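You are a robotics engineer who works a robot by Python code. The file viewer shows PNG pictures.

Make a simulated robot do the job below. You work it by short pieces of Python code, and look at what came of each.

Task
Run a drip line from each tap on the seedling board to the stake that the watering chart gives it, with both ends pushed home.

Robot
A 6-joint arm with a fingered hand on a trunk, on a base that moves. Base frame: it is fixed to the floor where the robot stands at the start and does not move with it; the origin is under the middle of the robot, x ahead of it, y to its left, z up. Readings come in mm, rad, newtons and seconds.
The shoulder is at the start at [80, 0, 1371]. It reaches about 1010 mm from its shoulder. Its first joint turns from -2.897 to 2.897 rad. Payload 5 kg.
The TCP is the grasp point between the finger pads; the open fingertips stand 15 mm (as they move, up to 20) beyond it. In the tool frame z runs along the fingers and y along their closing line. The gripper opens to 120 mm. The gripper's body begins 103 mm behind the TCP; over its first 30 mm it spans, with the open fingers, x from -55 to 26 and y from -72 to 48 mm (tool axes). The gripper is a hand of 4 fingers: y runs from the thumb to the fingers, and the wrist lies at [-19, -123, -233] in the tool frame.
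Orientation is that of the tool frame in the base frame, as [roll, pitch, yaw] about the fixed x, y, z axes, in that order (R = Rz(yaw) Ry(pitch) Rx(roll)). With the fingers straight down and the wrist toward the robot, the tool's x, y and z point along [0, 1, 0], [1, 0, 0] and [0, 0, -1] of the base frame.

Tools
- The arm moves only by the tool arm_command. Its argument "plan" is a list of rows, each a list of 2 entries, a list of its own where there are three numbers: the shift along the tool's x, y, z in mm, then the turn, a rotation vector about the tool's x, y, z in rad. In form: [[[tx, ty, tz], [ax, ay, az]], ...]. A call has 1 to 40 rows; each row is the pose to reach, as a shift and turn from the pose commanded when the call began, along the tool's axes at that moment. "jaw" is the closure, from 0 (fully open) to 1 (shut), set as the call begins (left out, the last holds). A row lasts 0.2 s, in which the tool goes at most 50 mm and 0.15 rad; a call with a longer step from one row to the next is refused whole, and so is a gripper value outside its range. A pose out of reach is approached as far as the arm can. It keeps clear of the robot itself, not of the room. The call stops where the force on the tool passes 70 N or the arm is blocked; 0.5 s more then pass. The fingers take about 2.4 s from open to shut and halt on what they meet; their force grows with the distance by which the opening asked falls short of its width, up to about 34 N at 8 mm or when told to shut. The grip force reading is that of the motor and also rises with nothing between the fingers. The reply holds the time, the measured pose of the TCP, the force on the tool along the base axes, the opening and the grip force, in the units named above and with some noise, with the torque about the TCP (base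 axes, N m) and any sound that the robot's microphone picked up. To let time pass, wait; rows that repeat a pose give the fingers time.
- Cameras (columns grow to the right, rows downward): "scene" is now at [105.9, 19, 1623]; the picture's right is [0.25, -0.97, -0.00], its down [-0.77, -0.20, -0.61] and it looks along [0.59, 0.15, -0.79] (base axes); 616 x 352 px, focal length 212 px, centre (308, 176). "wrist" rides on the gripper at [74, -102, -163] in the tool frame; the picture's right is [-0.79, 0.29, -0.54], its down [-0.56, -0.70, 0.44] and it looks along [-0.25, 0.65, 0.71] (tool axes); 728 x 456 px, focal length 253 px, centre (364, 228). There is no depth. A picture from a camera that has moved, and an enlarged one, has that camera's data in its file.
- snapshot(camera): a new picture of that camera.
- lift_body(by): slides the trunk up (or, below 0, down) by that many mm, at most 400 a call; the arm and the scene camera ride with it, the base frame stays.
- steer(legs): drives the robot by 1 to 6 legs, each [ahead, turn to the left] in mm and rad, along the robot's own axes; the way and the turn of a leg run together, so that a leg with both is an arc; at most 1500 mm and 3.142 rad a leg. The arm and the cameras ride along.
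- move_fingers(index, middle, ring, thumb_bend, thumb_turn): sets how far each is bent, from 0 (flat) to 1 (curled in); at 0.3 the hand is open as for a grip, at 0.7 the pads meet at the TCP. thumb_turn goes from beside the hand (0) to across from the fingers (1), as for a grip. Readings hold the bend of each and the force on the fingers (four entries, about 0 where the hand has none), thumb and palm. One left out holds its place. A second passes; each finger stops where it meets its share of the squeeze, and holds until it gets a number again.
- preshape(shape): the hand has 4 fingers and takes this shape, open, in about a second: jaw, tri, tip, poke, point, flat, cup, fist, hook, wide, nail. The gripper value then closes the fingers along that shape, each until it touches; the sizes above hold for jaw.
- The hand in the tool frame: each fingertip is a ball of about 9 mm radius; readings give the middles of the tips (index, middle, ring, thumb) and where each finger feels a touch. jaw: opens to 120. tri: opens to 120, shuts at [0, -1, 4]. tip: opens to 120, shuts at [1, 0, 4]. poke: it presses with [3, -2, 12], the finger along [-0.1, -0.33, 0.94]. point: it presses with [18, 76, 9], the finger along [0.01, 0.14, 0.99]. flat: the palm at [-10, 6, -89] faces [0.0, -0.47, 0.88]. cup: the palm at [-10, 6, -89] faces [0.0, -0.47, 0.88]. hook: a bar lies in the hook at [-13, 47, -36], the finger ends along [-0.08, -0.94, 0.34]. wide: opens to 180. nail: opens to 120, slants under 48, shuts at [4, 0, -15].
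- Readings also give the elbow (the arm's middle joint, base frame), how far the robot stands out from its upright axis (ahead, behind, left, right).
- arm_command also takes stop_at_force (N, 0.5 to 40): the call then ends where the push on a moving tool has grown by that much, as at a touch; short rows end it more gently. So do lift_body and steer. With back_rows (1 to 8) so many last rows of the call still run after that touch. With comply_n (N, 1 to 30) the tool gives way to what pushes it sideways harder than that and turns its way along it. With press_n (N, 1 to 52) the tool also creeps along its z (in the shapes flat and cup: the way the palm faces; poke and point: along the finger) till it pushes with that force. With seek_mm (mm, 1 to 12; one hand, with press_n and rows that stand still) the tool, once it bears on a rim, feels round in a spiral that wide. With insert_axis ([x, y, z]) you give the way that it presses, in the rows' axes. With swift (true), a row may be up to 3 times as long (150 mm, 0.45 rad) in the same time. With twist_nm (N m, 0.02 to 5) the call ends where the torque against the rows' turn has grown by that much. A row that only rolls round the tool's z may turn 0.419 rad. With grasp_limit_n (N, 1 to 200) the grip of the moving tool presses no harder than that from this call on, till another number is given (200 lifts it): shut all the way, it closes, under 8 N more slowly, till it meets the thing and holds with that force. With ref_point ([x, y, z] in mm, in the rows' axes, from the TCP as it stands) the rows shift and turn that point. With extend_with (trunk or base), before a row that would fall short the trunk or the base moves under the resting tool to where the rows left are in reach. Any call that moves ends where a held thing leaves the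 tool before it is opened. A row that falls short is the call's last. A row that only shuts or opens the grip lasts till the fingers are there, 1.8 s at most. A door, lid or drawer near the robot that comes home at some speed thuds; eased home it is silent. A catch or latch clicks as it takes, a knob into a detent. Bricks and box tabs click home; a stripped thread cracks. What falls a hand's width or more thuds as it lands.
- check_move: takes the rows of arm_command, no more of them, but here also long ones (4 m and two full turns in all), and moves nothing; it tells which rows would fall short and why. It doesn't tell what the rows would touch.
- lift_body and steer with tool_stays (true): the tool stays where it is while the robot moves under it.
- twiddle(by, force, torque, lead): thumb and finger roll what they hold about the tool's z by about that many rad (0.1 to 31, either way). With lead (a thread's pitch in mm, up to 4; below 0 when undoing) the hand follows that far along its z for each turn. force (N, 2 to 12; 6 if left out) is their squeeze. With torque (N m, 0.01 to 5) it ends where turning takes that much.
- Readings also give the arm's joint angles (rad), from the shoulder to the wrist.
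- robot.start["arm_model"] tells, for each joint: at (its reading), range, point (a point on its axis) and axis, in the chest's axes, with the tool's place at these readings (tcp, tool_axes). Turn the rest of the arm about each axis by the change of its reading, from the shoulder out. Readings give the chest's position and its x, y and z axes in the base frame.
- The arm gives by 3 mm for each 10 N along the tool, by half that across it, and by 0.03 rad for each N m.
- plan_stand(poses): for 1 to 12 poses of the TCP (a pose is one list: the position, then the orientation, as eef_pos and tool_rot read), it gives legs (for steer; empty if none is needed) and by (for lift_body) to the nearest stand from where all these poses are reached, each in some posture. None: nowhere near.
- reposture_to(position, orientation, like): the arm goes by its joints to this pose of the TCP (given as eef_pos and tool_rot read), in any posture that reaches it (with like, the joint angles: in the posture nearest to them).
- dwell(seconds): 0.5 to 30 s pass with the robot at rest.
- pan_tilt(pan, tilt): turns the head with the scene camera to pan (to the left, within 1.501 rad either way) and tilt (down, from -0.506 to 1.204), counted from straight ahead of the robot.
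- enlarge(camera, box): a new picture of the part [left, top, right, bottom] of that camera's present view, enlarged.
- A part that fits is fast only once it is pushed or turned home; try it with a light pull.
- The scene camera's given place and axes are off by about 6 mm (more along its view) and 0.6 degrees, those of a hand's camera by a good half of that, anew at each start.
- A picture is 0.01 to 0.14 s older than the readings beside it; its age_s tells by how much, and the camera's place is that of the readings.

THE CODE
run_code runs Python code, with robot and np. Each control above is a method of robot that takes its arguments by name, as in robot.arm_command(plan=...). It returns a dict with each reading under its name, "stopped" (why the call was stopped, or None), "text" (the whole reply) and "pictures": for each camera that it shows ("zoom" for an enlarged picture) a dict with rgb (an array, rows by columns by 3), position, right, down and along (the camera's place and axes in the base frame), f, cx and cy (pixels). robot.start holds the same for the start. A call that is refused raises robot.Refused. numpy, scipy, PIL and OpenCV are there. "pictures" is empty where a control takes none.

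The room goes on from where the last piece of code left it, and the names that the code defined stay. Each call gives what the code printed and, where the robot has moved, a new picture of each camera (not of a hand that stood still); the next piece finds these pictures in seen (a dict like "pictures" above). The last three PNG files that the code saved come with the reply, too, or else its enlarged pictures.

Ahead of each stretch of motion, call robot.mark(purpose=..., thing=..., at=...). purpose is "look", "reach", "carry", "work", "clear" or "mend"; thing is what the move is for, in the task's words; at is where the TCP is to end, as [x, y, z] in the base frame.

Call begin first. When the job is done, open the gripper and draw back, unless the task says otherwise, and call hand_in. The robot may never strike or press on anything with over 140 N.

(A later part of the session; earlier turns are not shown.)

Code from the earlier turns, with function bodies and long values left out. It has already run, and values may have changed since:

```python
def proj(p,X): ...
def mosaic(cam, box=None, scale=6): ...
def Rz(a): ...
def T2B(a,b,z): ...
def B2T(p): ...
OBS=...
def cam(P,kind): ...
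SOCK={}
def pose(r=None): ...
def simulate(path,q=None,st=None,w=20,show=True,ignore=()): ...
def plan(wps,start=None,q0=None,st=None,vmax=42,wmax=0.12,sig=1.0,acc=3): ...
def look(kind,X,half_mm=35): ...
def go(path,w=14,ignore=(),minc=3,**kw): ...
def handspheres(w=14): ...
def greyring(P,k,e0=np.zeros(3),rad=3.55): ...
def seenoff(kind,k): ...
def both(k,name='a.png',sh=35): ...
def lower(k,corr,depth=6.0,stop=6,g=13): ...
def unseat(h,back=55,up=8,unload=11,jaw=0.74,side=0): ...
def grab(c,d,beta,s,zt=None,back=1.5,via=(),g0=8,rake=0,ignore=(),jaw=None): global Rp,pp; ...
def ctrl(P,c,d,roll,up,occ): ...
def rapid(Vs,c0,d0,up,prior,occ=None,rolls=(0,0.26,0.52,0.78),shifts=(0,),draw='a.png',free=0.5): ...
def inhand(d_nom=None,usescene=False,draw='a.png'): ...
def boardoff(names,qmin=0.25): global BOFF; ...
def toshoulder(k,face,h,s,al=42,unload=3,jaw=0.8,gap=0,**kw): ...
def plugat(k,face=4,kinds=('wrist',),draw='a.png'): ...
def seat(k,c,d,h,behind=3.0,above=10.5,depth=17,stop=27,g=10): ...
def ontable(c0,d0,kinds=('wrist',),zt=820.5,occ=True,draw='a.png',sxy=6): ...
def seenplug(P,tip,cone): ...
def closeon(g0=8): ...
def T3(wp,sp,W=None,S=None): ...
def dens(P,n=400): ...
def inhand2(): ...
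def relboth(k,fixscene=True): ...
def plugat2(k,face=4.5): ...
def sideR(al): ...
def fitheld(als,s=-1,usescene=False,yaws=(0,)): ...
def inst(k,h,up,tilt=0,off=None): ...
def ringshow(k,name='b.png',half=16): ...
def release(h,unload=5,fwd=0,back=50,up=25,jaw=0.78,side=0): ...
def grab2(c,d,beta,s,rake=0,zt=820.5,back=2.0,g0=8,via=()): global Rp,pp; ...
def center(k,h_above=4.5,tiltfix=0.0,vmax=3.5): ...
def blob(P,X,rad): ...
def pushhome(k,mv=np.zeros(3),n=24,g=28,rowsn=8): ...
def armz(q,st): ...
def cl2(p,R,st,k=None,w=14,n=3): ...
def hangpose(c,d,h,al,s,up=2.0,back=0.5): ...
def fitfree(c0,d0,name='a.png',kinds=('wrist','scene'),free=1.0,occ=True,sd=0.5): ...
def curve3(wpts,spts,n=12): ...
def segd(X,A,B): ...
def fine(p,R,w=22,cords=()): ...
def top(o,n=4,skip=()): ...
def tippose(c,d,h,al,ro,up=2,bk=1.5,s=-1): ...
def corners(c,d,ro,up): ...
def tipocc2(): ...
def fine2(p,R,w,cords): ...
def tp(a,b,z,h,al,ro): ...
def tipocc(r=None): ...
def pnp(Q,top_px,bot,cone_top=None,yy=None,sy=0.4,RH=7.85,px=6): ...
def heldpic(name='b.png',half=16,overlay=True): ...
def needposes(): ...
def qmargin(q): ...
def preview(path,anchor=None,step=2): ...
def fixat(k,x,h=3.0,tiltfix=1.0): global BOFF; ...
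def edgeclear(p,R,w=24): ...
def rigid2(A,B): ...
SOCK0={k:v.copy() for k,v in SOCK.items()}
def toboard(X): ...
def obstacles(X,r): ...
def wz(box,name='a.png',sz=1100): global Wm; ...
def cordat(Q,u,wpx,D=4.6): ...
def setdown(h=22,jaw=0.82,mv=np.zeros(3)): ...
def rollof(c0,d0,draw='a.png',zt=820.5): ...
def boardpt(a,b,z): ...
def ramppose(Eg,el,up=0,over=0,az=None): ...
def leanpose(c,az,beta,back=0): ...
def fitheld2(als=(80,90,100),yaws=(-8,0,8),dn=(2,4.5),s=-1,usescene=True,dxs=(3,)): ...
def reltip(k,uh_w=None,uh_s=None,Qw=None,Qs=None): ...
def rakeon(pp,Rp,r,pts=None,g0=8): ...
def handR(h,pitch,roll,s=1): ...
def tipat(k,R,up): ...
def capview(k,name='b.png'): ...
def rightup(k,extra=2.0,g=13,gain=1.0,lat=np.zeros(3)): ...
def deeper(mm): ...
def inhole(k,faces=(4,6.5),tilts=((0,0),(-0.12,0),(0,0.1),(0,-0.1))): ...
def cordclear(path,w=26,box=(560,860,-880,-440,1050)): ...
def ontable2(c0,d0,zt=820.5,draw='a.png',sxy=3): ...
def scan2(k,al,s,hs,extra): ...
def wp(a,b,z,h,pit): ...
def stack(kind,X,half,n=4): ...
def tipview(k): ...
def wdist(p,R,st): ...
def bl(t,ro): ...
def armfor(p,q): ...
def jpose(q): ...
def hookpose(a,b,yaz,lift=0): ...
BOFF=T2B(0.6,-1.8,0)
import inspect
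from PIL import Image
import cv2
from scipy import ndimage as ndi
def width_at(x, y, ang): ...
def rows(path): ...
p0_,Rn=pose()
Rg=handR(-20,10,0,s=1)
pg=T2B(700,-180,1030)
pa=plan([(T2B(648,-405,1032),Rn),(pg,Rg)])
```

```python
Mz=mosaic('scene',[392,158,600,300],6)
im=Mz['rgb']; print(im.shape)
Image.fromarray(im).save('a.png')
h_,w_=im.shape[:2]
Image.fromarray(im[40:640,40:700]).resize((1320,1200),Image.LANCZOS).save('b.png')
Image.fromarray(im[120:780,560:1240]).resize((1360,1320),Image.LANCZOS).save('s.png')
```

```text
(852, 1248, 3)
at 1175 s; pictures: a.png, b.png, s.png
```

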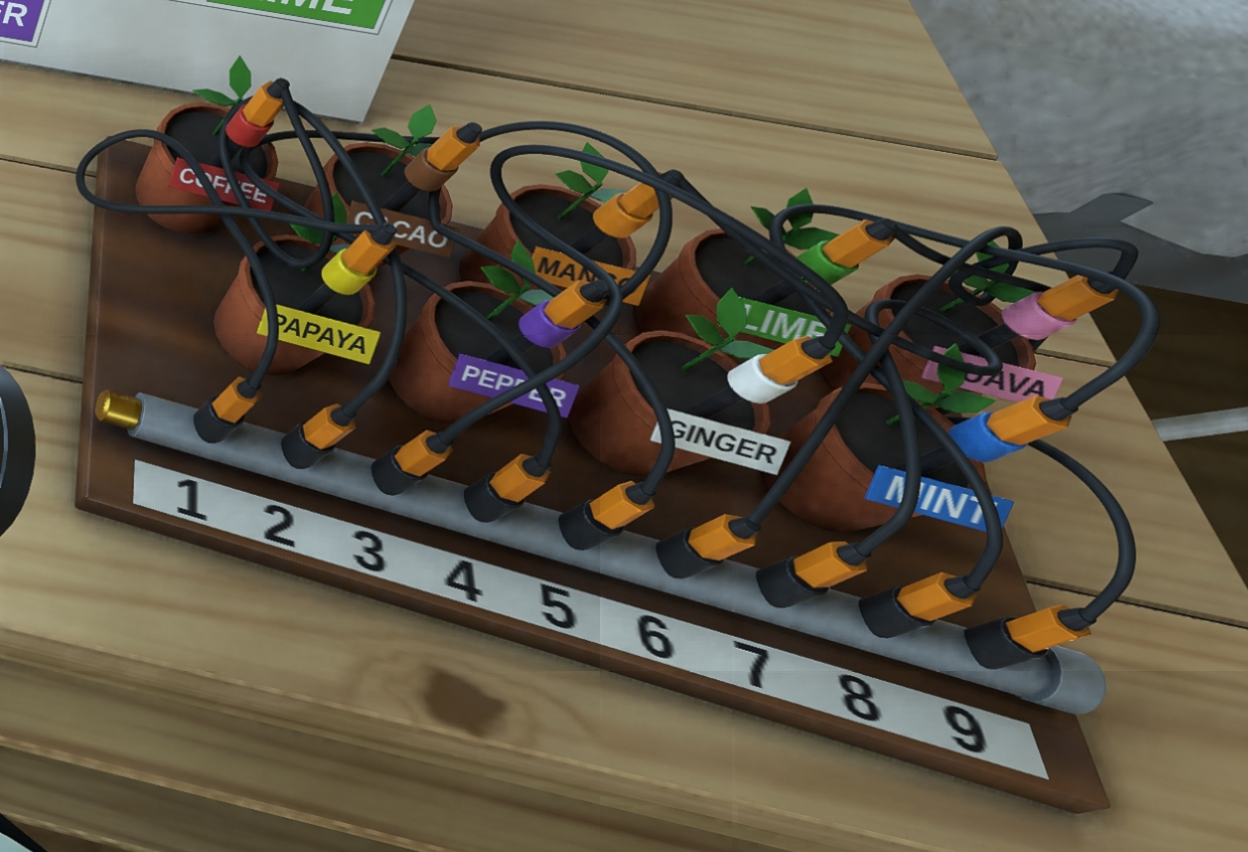

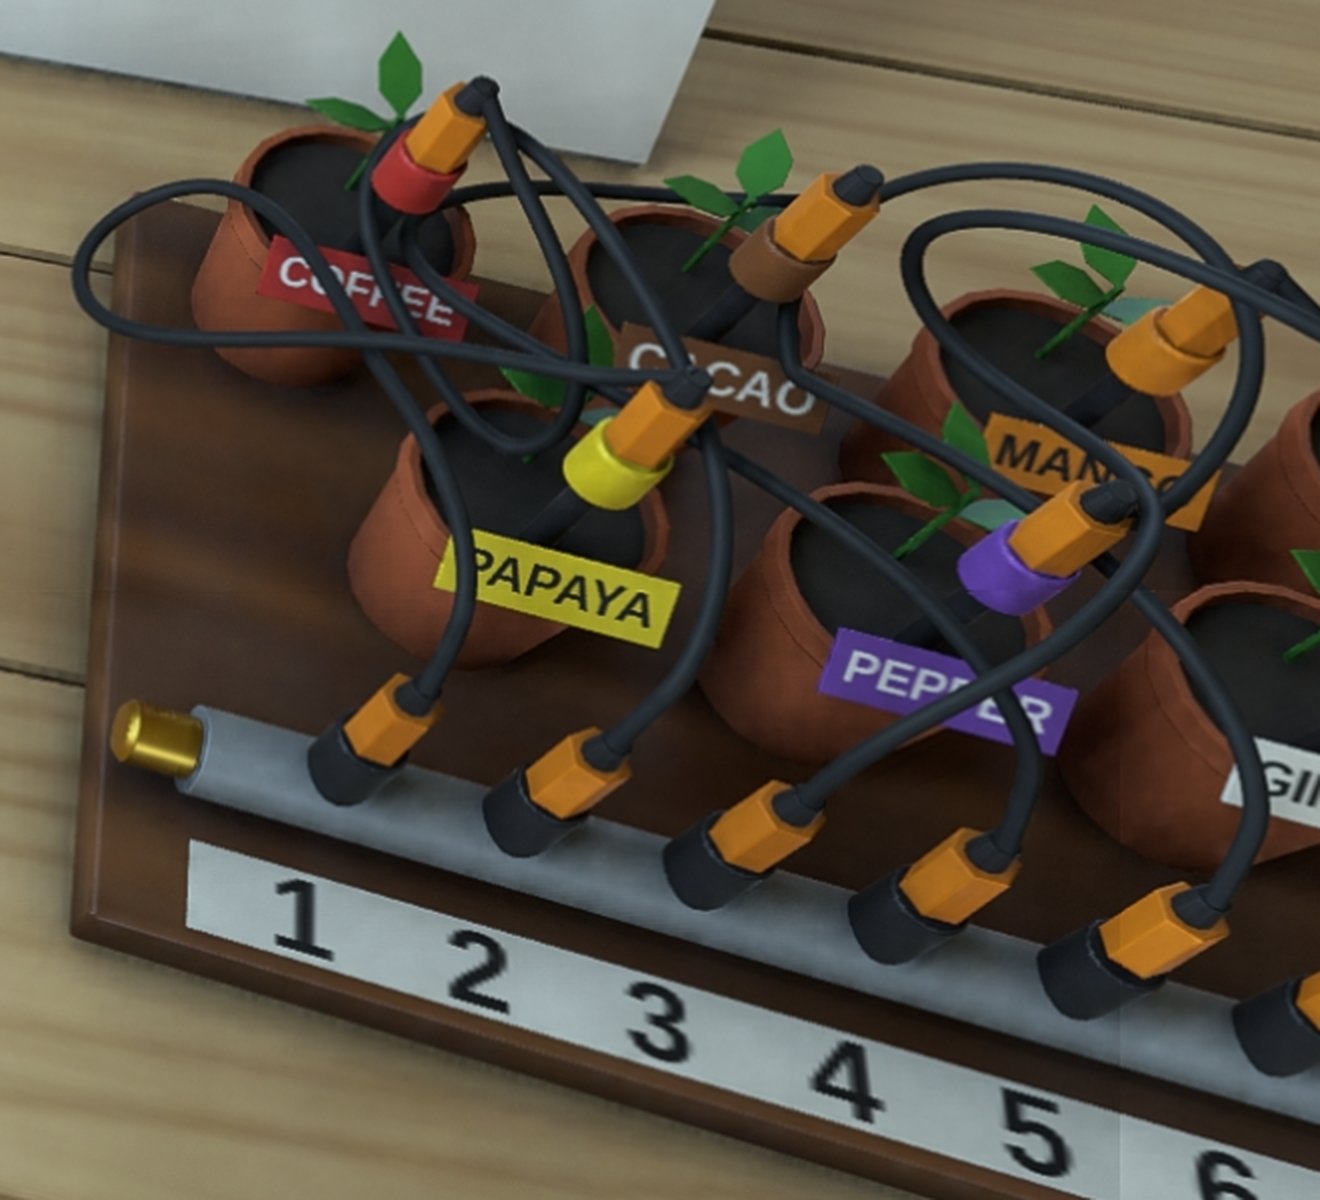

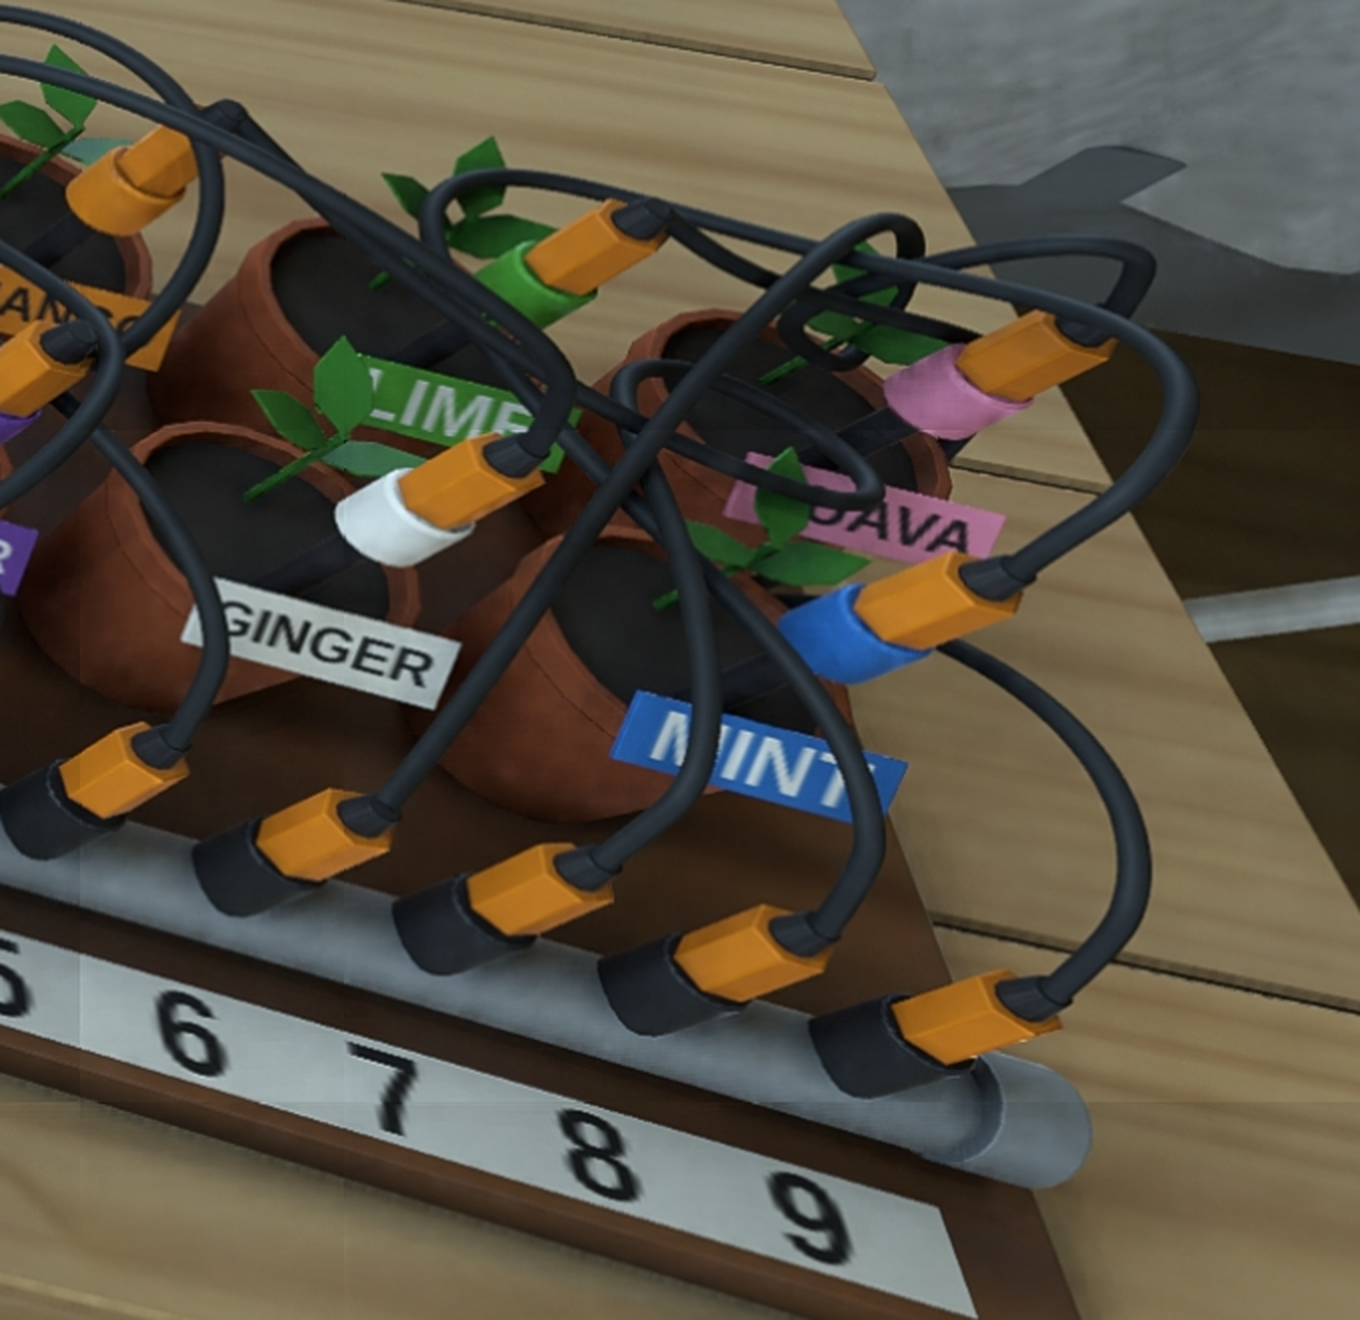

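```python
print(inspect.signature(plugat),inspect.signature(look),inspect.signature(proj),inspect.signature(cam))
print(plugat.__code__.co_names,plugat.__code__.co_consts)
for k in SOCK:
    print(k,np.round(B2T(SOCK[k]+BOFF)-B2T(SOCK0[k]),1),round(float(np.linalg.norm(SOCK[k]+BOFF-SOCK0[k])),1))
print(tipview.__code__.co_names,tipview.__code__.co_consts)
```

```text
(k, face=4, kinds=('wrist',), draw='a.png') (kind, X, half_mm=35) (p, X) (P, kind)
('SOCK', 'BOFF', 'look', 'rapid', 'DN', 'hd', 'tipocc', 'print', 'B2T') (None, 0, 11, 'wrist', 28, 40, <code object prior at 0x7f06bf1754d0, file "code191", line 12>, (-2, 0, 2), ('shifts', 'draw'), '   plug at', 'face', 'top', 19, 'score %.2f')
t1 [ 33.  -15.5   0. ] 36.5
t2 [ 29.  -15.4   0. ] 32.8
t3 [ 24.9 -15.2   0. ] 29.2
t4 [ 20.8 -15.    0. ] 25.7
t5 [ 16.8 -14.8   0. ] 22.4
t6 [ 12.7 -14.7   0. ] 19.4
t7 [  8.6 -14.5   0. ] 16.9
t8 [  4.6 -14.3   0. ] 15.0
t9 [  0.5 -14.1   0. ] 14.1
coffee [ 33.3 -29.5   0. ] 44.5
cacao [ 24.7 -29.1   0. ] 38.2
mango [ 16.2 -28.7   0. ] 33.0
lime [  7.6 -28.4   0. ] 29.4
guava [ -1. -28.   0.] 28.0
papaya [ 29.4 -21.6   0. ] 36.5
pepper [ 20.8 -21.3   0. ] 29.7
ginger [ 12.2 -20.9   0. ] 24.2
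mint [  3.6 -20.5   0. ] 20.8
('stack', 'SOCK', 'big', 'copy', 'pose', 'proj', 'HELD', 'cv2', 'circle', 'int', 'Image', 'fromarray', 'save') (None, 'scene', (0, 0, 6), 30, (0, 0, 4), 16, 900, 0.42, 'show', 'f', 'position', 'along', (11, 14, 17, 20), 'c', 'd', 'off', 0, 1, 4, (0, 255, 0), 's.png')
at 1175 s; pictures: none, as the robot has not moved
```

```python
tiles=[]
for k in SOCK:
    Xs=SOCK[k]+BOFF
    V_=look('scene',Xs+np.array([0,0,10]),28)
    im=V_['rgb'].copy()
    c=proj(V_,Xs+np.array([0,0,8]))
    sc=V_['f']/((Xs-V_['position'])@V_['along'])
    half=int(34*sc)
    S_n=330
    Mx=np.array([[S_n/(2*half),0,-(c[0]-half)*S_n/(2*half)],[0,S_n/(2*half),-(c[1]-half)*S_n/(2*half)]])
    t=cv2.warpAffine(im,Mx,(S_n,S_n),flags=cv2.INTER_CUBIC)
    t=np.clip((t/255.)**0.7*255,0,255).astype(np.uint8).copy()
    for zz_,r_,col in ((0,9,(255,0,0)),(20,7.5,(0,255,0))):
        for an in np.arange(0,360,20):
            q=proj(V_,Xs+np.array([r_*np.cos(np.radians(an)),r_*np.sin(np.radians(an)),zz_]))
            q=Mx@np.array([q[0],q[1],1]); cv2.circle(t,(int(round(q[0])),int(round(q[1]))),1,col,-1)
    cv2.putText(t,k,(4,20),cv2.FONT_HERSHEY_SIMPLEX,0.7,(255,255,255),2)
    tiles.append(t)
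g1=np.vstack([np.hstack(tiles[i:i+3]) for i in (0,3,6)])
g2=np.vstack([np.hstack(tiles[i:i+3]) for i in (9,12,15)])
Image.fromarray(g1).save('a.png');Image.fromarray(g2).save('b.png')
```

```text
at 1175 s; pictures: a.png, b.png
```

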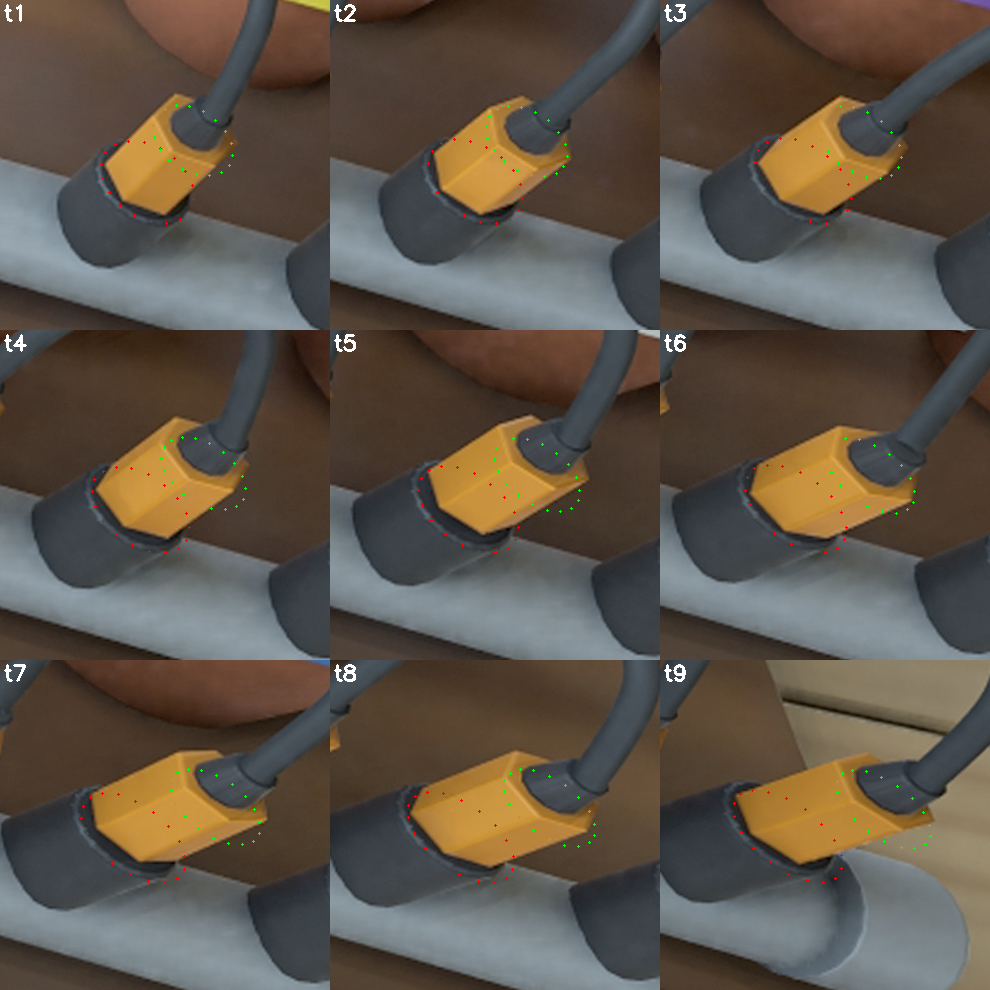

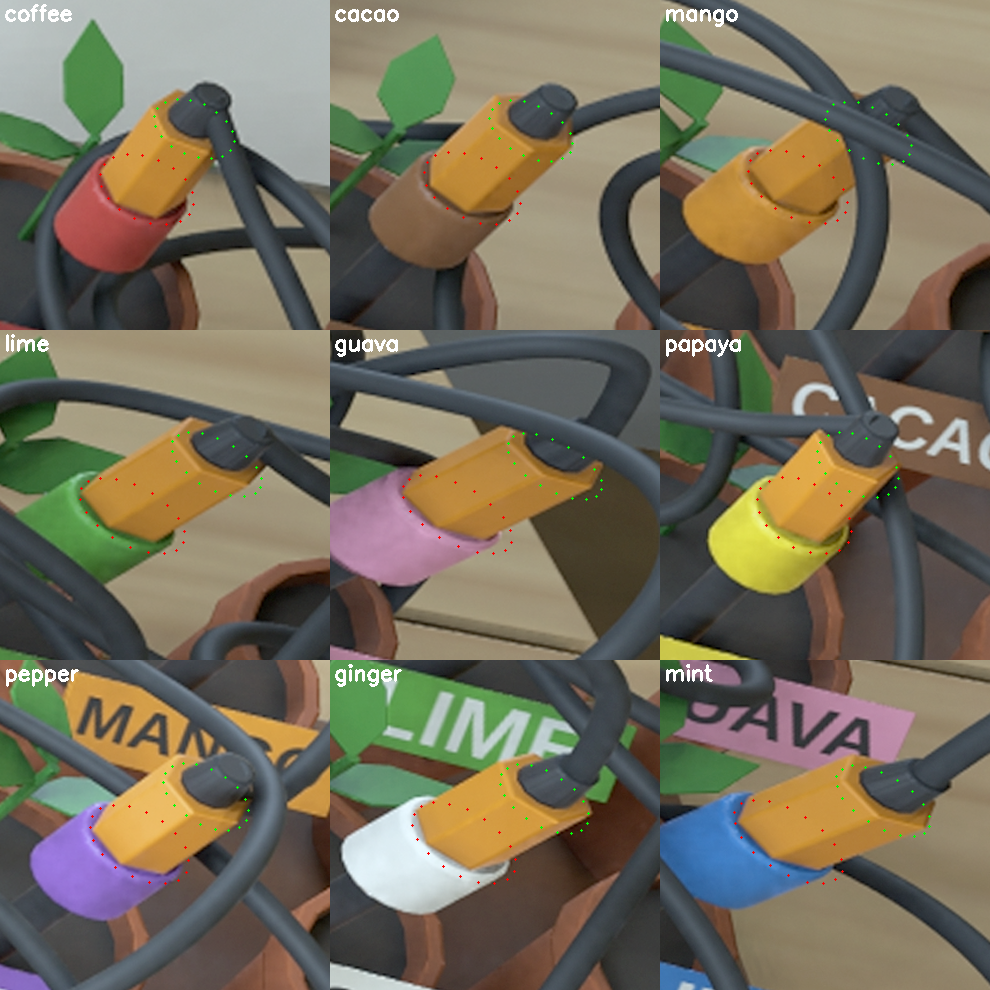

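```python
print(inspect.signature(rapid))
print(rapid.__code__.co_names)
tiles=[]
for k in ('t4','t5','t6','t7','t8','t9'):
    Xs=SOCK[k]+BOFF
    V_=stack('scene',Xs+np.array([0,0,6]),30) if False else look('scene',Xs+np.array([0,0,8]),24)
    im=V_['rgb'].copy()
    c=proj(V_,Xs+np.array([0,0,6]))
    sc=V_['f']/((Xs-V_['position'])@V_['along'])
    half=int(26*sc); S_n=480
    Mx=np.array([[S_n/(2*half),0,-(c[0]-half)*S_n/(2*half)],[0,S_n/(2*half),-(c[1]-half)*S_n/(2*half)]])
    t=cv2.warpAffine(im,Mx,(S_n,S_n),flags=cv2.INTER_CUBIC)
    t=np.clip((t/255.)**0.55*255,0,255).astype(np.uint8).copy()
    cv2.putText(t,k,(4,20),cv2.FONT_HERSHEY_SIMPLEX,0.7,(255,255,255),2)
    tiles.append(t)
Image.fromarray(np.vstack([np.hstack(tiles[:3]),np.hstack(tiles[3:])])).save('b.png')
for k in SOCK:
    try:
        print(k,end=''); plugat(k,face=1,kinds=('scene',),draw=None)
    except Exception as e: print(' err',e)
```

```text
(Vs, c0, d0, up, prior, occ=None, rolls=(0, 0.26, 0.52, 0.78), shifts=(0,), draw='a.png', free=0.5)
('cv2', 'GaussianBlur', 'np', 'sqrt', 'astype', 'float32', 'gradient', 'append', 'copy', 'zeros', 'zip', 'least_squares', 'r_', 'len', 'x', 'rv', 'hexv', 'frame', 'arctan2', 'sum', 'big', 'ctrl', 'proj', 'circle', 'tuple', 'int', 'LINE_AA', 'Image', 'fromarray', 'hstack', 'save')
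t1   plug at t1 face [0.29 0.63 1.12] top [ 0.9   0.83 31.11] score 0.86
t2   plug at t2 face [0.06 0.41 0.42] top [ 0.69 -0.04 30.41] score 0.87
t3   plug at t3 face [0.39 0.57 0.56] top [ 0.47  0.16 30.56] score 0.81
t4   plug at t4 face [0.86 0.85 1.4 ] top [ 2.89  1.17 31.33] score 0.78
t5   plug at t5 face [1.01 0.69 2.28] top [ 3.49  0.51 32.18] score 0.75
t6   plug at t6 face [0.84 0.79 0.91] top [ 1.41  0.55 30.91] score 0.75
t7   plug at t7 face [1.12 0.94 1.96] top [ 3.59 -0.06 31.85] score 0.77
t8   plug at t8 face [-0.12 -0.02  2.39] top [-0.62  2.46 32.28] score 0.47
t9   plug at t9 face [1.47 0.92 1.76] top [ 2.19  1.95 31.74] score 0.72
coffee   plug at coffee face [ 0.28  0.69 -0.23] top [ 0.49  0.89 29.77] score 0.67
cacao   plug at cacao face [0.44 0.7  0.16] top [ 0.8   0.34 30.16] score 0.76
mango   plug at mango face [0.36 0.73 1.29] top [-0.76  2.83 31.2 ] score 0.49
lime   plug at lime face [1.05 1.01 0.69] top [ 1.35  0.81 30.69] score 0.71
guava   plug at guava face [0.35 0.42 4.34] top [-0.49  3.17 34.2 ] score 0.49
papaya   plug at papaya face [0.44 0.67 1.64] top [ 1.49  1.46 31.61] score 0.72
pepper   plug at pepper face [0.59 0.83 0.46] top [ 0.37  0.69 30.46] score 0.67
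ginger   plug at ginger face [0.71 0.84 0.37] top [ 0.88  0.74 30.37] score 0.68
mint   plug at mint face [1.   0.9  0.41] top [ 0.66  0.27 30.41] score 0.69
at 1175 s; pictures: b.png
```

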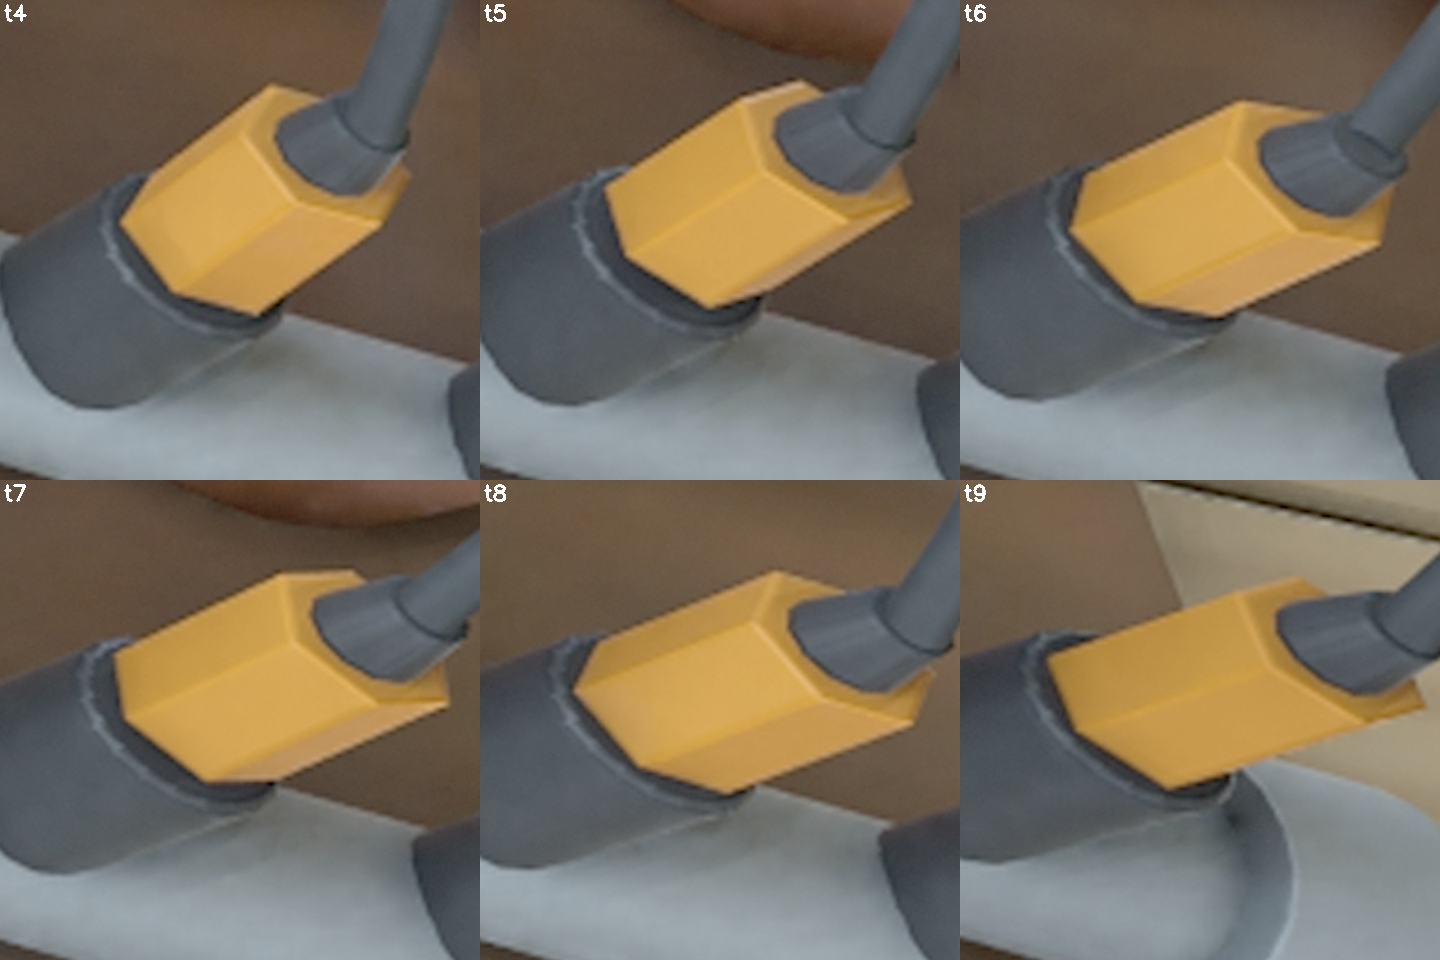

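```python
found=[]
seenid=set()
def walk(o,name,dep=0):
    if id(o) in seenid or dep>3: return
    seenid.add(id(o))
    if isinstance(o,dict):
        if 'rgb' in o and 'position' in o and 'f' in o:
            found.append((name,o)); return
        for k_,v_ in list(o.items()): walk(v_,name+'.'+str(k_),dep+1)
    elif isinstance(o,(list,tuple)) and len(o)<200:
        for i_,v_ in enumerate(o): walk(v_,name+'[%d]'%i_,dep+1)
for k_,v_ in list(globals().items()):
    if k_ in ('found','seenid') or k_.startswith('__'): continue
    walk(v_,k_)
print(len(found))
for name,o in found:
    pos=np.array(o['position'])
    if pos[2]>1300: continue
    vis=[]
    for k in ('t4','t5','t7','t8','t9','guava'):
        d=SOCK[k]-pos; zc=d@np.array(o['along'])
        if zc<20: continue
        u=o['cx']+o['f']*(d@np.array(o['right']))/zc; v=o['cy']+o['f']*(d@np.array(o['down']))/zc
        if 0<u<o['rgb'].shape[1] and 0<v<o['rgb'].shape[0]: vis.append((k,int(u),int(v),round(o['f']/zc,1)))
    print(name,np.round(B2T(pos)),round(o['f']),o['rgb'].shape,vis)
import os
print([f for f in os.listdir('.') if f.endswith('png')])
Image.fromarray(tiles[1]).save('a.png')
```

```text
76
seen.wrist [ 503. -213.  985.] 253 (456, 728, 3) []
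z [ 484. -439.  952.] 824 (456, 728, 3) []
W0 [ 396. -381.  885.] 253 (456, 728, 3) [('t4', 204, 446, np.float64(1.4))]
Wf [ 344. -326. 1225.] 506 (912, 1456, 3) [('t4', 735, 462, np.float64(1.0)), ('t5', 772, 477, np.float64(1.0)), ('t7', 840, 505, np.float64(0.9)), ('t8', 870, 517, np.float64(0.9)), ('t9', 898, 529, np.float64(0.9)), ('guava', 928, 400, np.float64(0.8))]
W1 [ 678. -467. 1152.] 253 (456, 728, 3) [('t4', 407, 337, np.float64(0.9)), ('t5', 411, 299, np.float64(0.8)), ('t7', 416, 241, np.float64(0.7)), ('t8', 418, 219, np.float64(0.7)), ('t9', 420, 199, np.float64(0.6)), ('guava', 336, 136, np.float64(0.7))]
VIEWS.W0[1] [ 344. -326. 1225.] 1012 (1360, 1920, 3) [('t4', 1470, 924, np.float64(2.1)), ('t5', 1545, 955, np.float64(2.0)), ('t7', 1680, 1010, np.float64(1.9)), ('t8', 1741, 1035, np.float64(1.8)), ('t9', 1797, 1058, np.float64(1.7)), ('guava', 1856, 801, np.float64(1.6))]
VIEWS.W1[1] [ 578. -628. 1224.] 1012 (1504, 1680, 3) [('t4', 436, 1051, np.float64(4.3)), ('t5', 617, 1149, np.float64(4.2)), ('t7', 941, 1326, np.float64(3.9)), ('t8', 1088, 1405, np.float64(3.7)), ('t9', 1224, 1479, np.float64(3.6)), ('guava', 1550, 955, np.float64(3.0))]
VIEWS.W2[1] [710. -41. 969.] 1012 (1664, 1640, 3) [('t4', 1393, 1364, np.float64(2.3)), ('t5', 1410, 1353, np.float64(2.1)), ('t7', 1436, 1335, np.float64(1.8)), ('t8', 1446, 1327, np.float64(1.7)), ('t9', 1455, 1321, np.float64(1.6)), ('guava', 1559, 1077, np.float64(1.5))]
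W0c [ 343. -326. 1223.] 1012 (1360, 1920, 3) [('t4', 1468, 924, np.float64(2.1)), ('t5', 1543, 955, np.float64(2.0)), ('t7', 1678, 1010, np.float64(1.9)), ('t8', 1739, 1035, np.float64(1.8)), ('t9', 1795, 1058, np.float64(1.7)), ('guava', 1852, 801, np.float64(1.6))]
W1c [ 578. -630. 1218.] 1012 (1504, 1680, 3) [('t4', 416, 1053, np.float64(4.4)), ('t5', 603, 1153, np.float64(4.3)), ('t7', 936, 1332, np.float64(4.0)), ('t8', 1086, 1412, np.float64(3.8)), ('t9', 1226, 1487, np.float64(3.7)), ('guava', 1554, 952, np.float64(3.0))]
cs[0] [ 343. -326. 1223.] 4048 (720, 720, 3) []
cs[1] [ 343. -326. 1223.] 4048 (720, 720, 3) []
cs[2] [ 343. -326. 1223.] 4048 (720, 720, 3) []
Vs[0] [ 559. -508. 1070.] 1510 (456, 728, 3) [('t7', 583, 68, np.float64(5.7))]
Q [ 564. -507. 1018.] 3048 (1000, 1000, 3) []
W2c [708. -45. 965.] 1012 (1664, 1640, 3) [('t4', 1399, 1365, np.float64(2.3)), ('t5', 1415, 1353, np.float64(2.1)), ('t7', 1440, 1335, np.float64(1.8)), ('t8', 1450, 1327, np.float64(1.7)), ('t9', 1459, 1321, np.float64(1.6)), ('guava', 1562, 1075, np.float64(1.5))]
P [ 584. -246.  971.] 1265 (1480, 750, 3) []
Zw [ 544. -683. 1032.] 1345 (456, 728, 3) []
HELD.Vs[0] [ 486. -440.  920.] 1407 (456, 728, 3) []
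pairs[0][1] [ 344. -326. 1225.] 253 (456, 728, 3) [('t4', 367, 231, np.float64(0.5)), ('t5', 386, 238, np.float64(0.5)), ('t7', 420, 252, np.float64(0.5)), ('t8', 435, 258, np.float64(0.5)), ('t9', 449, 264, np.float64(0.4)), ('guava', 464, 200, np.float64(0.4))]
Zw2 [ 769. -863. 1033.] 1012 (456, 728, 3) []
Qw [ 524. -409.  995.] 4806 (800, 800, 3) [('t4', 473, 443, np.float64(24.8))]
W [ 484. -439.  952.] 253 (456, 728, 3) [('t4', 30, 398, np.float64(2.6))]
Wm [ 570. -297. 1226.] 1518 (600, 600, 3) []
Wz [ 720. -257. 1032.] 1012 (1000, 880, 3) [('t4', 662, 139, np.float64(3.2)), ('t5', 592, 138, np.float64(2.8)), ('t7', 494, 137, np.float64(2.2)), ('t8', 458, 137, np.float64(2.1)), ('t9', 428, 137, np.float64(1.9)), ('guava', 164, 307, np.float64(1.8))]
Q0w [ 543. -670.  922.] 2872 (800, 800, 3) []
Qa [ 415. -410.  851.] 3937 (1000, 1000, 3) []
Qb [ 697. -473. 1152.] 3585 (1000, 1000, 3) []
Qn [ 793. -721.  941.] 935 (456, 728, 3) []
Zb [ 568. -823. 1067.] 1518 (1080, 1200, 3) [('guava', 1179, 409, np.float64(7.9))]
Zc [ 523. -528. 1068.] 1518 (660, 780, 3) [('t7', 728, 604, np.float64(6.2)), ('t8', 715, 411, np.float64(5.4)), ('t9', 705, 260, np.float64(4.8))]
Pw [804. 100. 971.] 700 (456, 728, 3) []
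V [ 564. -507. 1018.] 1220 (456, 728, 3) []
Vw [ 512. -472. 1221.] 1510 (456, 728, 3) [('t5', 584, 440, np.float64(5.7))]
V7 [ 512. -472. 1221.] 1518 (456, 728, 3) [('t7', 314, 216, np.float64(4.4)), ('t8', 241, 53, np.float64(4.0))]
Qk [ 665. -440. 1190.] 3250 (600, 600, 3) []
w [669. 341. 958.] 253 (456, 728, 3) [('t4', 537, 362, np.float64(0.4)), ('t5', 539, 362, np.float64(0.4)), ('t7', 542, 362, np.float64(0.3)), ('t8', 543, 362, np.float64(0.3)), ('t9', 544, 362, np.float64(0.3)), ('guava', 554, 313, np.float64(0.3))]
Wp [ 581. -208.  911.] 253 (456, 728, 3) [('t4', 445, 443, np.float64(1.0)), ('t5', 448, 450, np.float64(0.9)), ('guava', 491, 372, np.float64(0.5))]
zz [ 482. -435.  930.] 1215 (456, 728, 3) []
z1 [ 484. -439.  952.] 1215 (456, 728, 3) []
ZZ_hi [ 484. -439.  952.] 1215 (456, 728, 3) []
['W1.png', 'a.png', 'c.png', 's.png', 'w.png', 's2.png', 'W2.png', 'S1.png', 'b.png', 'S2.png']
at 1175 s; pictures: a.png
```

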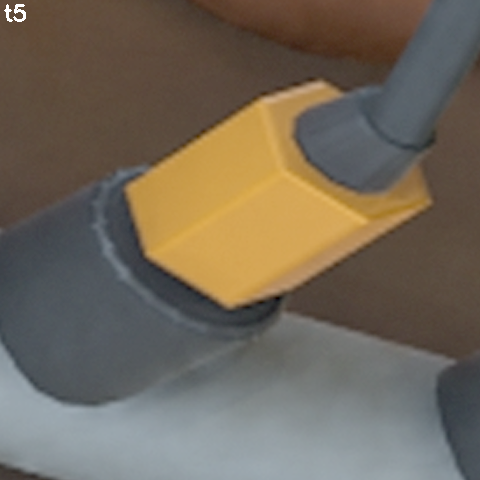

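```python
from scipy.optimize import least_squares
def rimfit(k,n=4):
    Xs=SOCK[k]+BOFF
    res=[]
    for _ in range(n):
        V_=look('scene',Xs+np.array([0,0,8]),24)
        g_=cv2.GaussianBlur(V_['rgb'].astype(np.float32).mean(2),(0,0),0.7)
        dv=V_['position']-Xs; a0=np.arctan2(dv[1],dv[0])
        pts=[]
        for an in a0+np.radians(np.arange(-75,76,5)):
            rr=np.arange(7.0,12.5,0.05)
            Pp=np.array([proj(V_,Xs+np.array([r*np.cos(an),r*np.sin(an),0])) for r in rr])
            v=ndi.map_coordinates(g_,[Pp[:,1],Pp[:,0]],order=3)
            col=ndi.map_coordinates(V_['rgb'][...,0].astype(float)-V_['rgb'][...,2],[Pp[:,1],Pp[:,0]],order=1)
            rid=v[12:-12]-0.5*(v[:-24]+v[24:]); ok=(np.maximum(col[:-24],col[24:])<15)
            rid=np.where(ok,rid,-99); i=int(np.argmax(rid))
            if rid[i]>2 and 0<i<len(rid)-1 and ok[i-1] and ok[i+1]: pts.append((rr[i+12]*np.cos(an),rr[i+12]*np.sin(an)))
        res+=pts
    return np.array(res)
RIM={k:rimfit(k) for k in ['t%d'%i for i in range(1,10)]}
# common radius
def rs(x):
    return np.concatenate([np.linalg.norm(RIM[k]-x[1+2*i:3+2*i],axis=1)-x[0] for i,k in enumerate(RIM)])
sol=least_squares(rs,np.r_[9.5,np.zeros(18)],loss='soft_l1',f_scale=0.15)
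print('r',sol.x[0],'rms',np.median(np.abs(sol.fun)))
SK=dict(SOCK)
for i,k in enumerate(RIM):
    off=np.r_[sol.x[1+2*i:3+2*i],0]
    print(k,len(RIM[k]),np.round(B2T(off)-B2T(np.zeros(3)),2))
    SOCK[k]=SK[k]+off
    for f_ in (0,2):
        plugat(k,face=f_,kinds=('scene',),draw=None)
    SOCK[k]=SK[k]
Image.fromarray(tiles[3]).save('a.png')
```

```text
r 9.678711328078197 rms 0.17807061381276412
t1 124 [ 0.34 -0.27  0.  ]
   plug at t1 face [0.29 0.6  0.51] top [ 0.96  0.73 30.51] score 0.84
   plug at t1 face [-0.07  0.37  0.59] top [ 0.89  0.84 30.57] score 0.85
t2 124 [ 0.62 -0.27  0.  ]
   plug at t2 face [-0.04  0.29 -0.34] top [ 0.58 -0.24 29.65] score 0.87
   plug at t2 face [-0.14  0.33 -0.15] top [ 0.53 -0.17 29.84] score 0.87
t3 124 [ 0.59 -0.21  0.  ]
   plug at t3 face [0.25 0.41 0.03] top [ 0.32  0.07 30.03] score 0.79
   plug at t3 face [0.11 0.46 0.06] top [ 0.15  0.05 30.05] score 0.81
t4 124 [ 0.92 -0.2   0.  ]
   plug at t4 face [0.4  0.5  0.57] top [ 2.47  0.81 30.5 ] score 0.79
   plug at t4 face [0.39 0.6  0.83] top [ 2.39  0.94 30.76] score 0.79
t5 124 [ 1.04 -0.11  0.  ]
   plug at t5 face [0.39 0.24 1.35] top [ 2.88  0.1  31.25] score 0.76
   plug at t5 face [0.28 0.32 1.58] top [ 2.74  0.08 31.48] score 0.75
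t6 124 [ 1.22 -0.15  0.  ]
   plug at t6 face [0.01 0.58 0.38] top [ 0.4   0.26 30.38] score 0.78
   plug at t6 face [-0.12  0.6   0.39] top [ 0.32  0.24 30.39] score 0.76
t7 124 [ 1.35 -0.11  0.  ]
   plug at t7 face [0.21 0.36 1.06] top [ 2.52 -0.71 30.96] score 0.77
   plug at t7 face [0.21 0.57 1.4 ] top [ 2.46 -0.49 31.3 ] score 0.78
t8 120 [ 1.48 -0.11  0.  ]
   plug at t8 face [0.33 0.46 0.12] top [ 1.63  0.   30.09] score 0.74
   plug at t8 face [0.33 0.6  0.31] top [ 1.51  0.13 30.29] score 0.74
t9 121 [1.58 0.01 0.  ]
   plug at t9 face [0.29 0.29 0.09] top [ 1.65 -0.1  30.06] score 0.72
   plug at t9 face [0.25 0.36 0.4 ] top [ 1.45  0.37 30.37] score 0.72
at 1175 s; pictures: a.png
```

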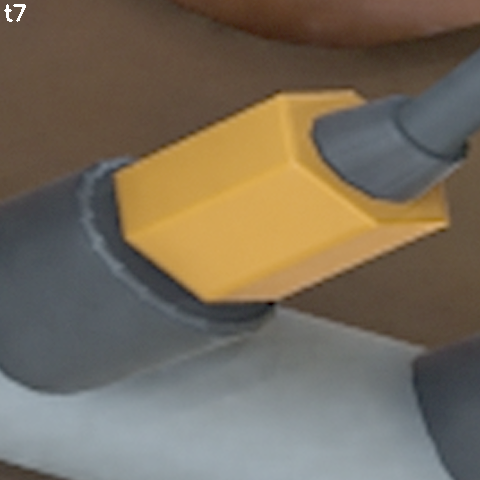

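```python
ims=[]
for name in ('Zc','V7','Vw','Qw'):
    o=globals()[name]; im=o['rgb']
    s_=520/im.shape[0]
    t=cv2.resize(im,(int(im.shape[1]*s_),520),interpolation=cv2.INTER_CUBIC).copy()
    cv2.putText(t,name,(4,24),cv2.FONT_HERSHEY_SIMPLEX,0.8,(255,255,255),2)
    tt=np.zeros((520,830,3),np.uint8); tt[:,:min(830,t.shape[1])]=t[:,:830]; ims.append(tt)
Image.fromarray(np.vstack([np.hstack(ims[:2]),np.hstack(ims[2:])])).save('a.png')
# start picture versus now
S_now=robot.snapshot(camera='scene')['pictures']['scene']['rgb']
S_st=robot.start['pictures']['scene']['rgb']
Image.fromarray(np.vstack([S_st,S_now])).resize((1232,1408),Image.LANCZOS).save('b.png')
```

```text
at 1175 s; pictures: a.png, b.png
```

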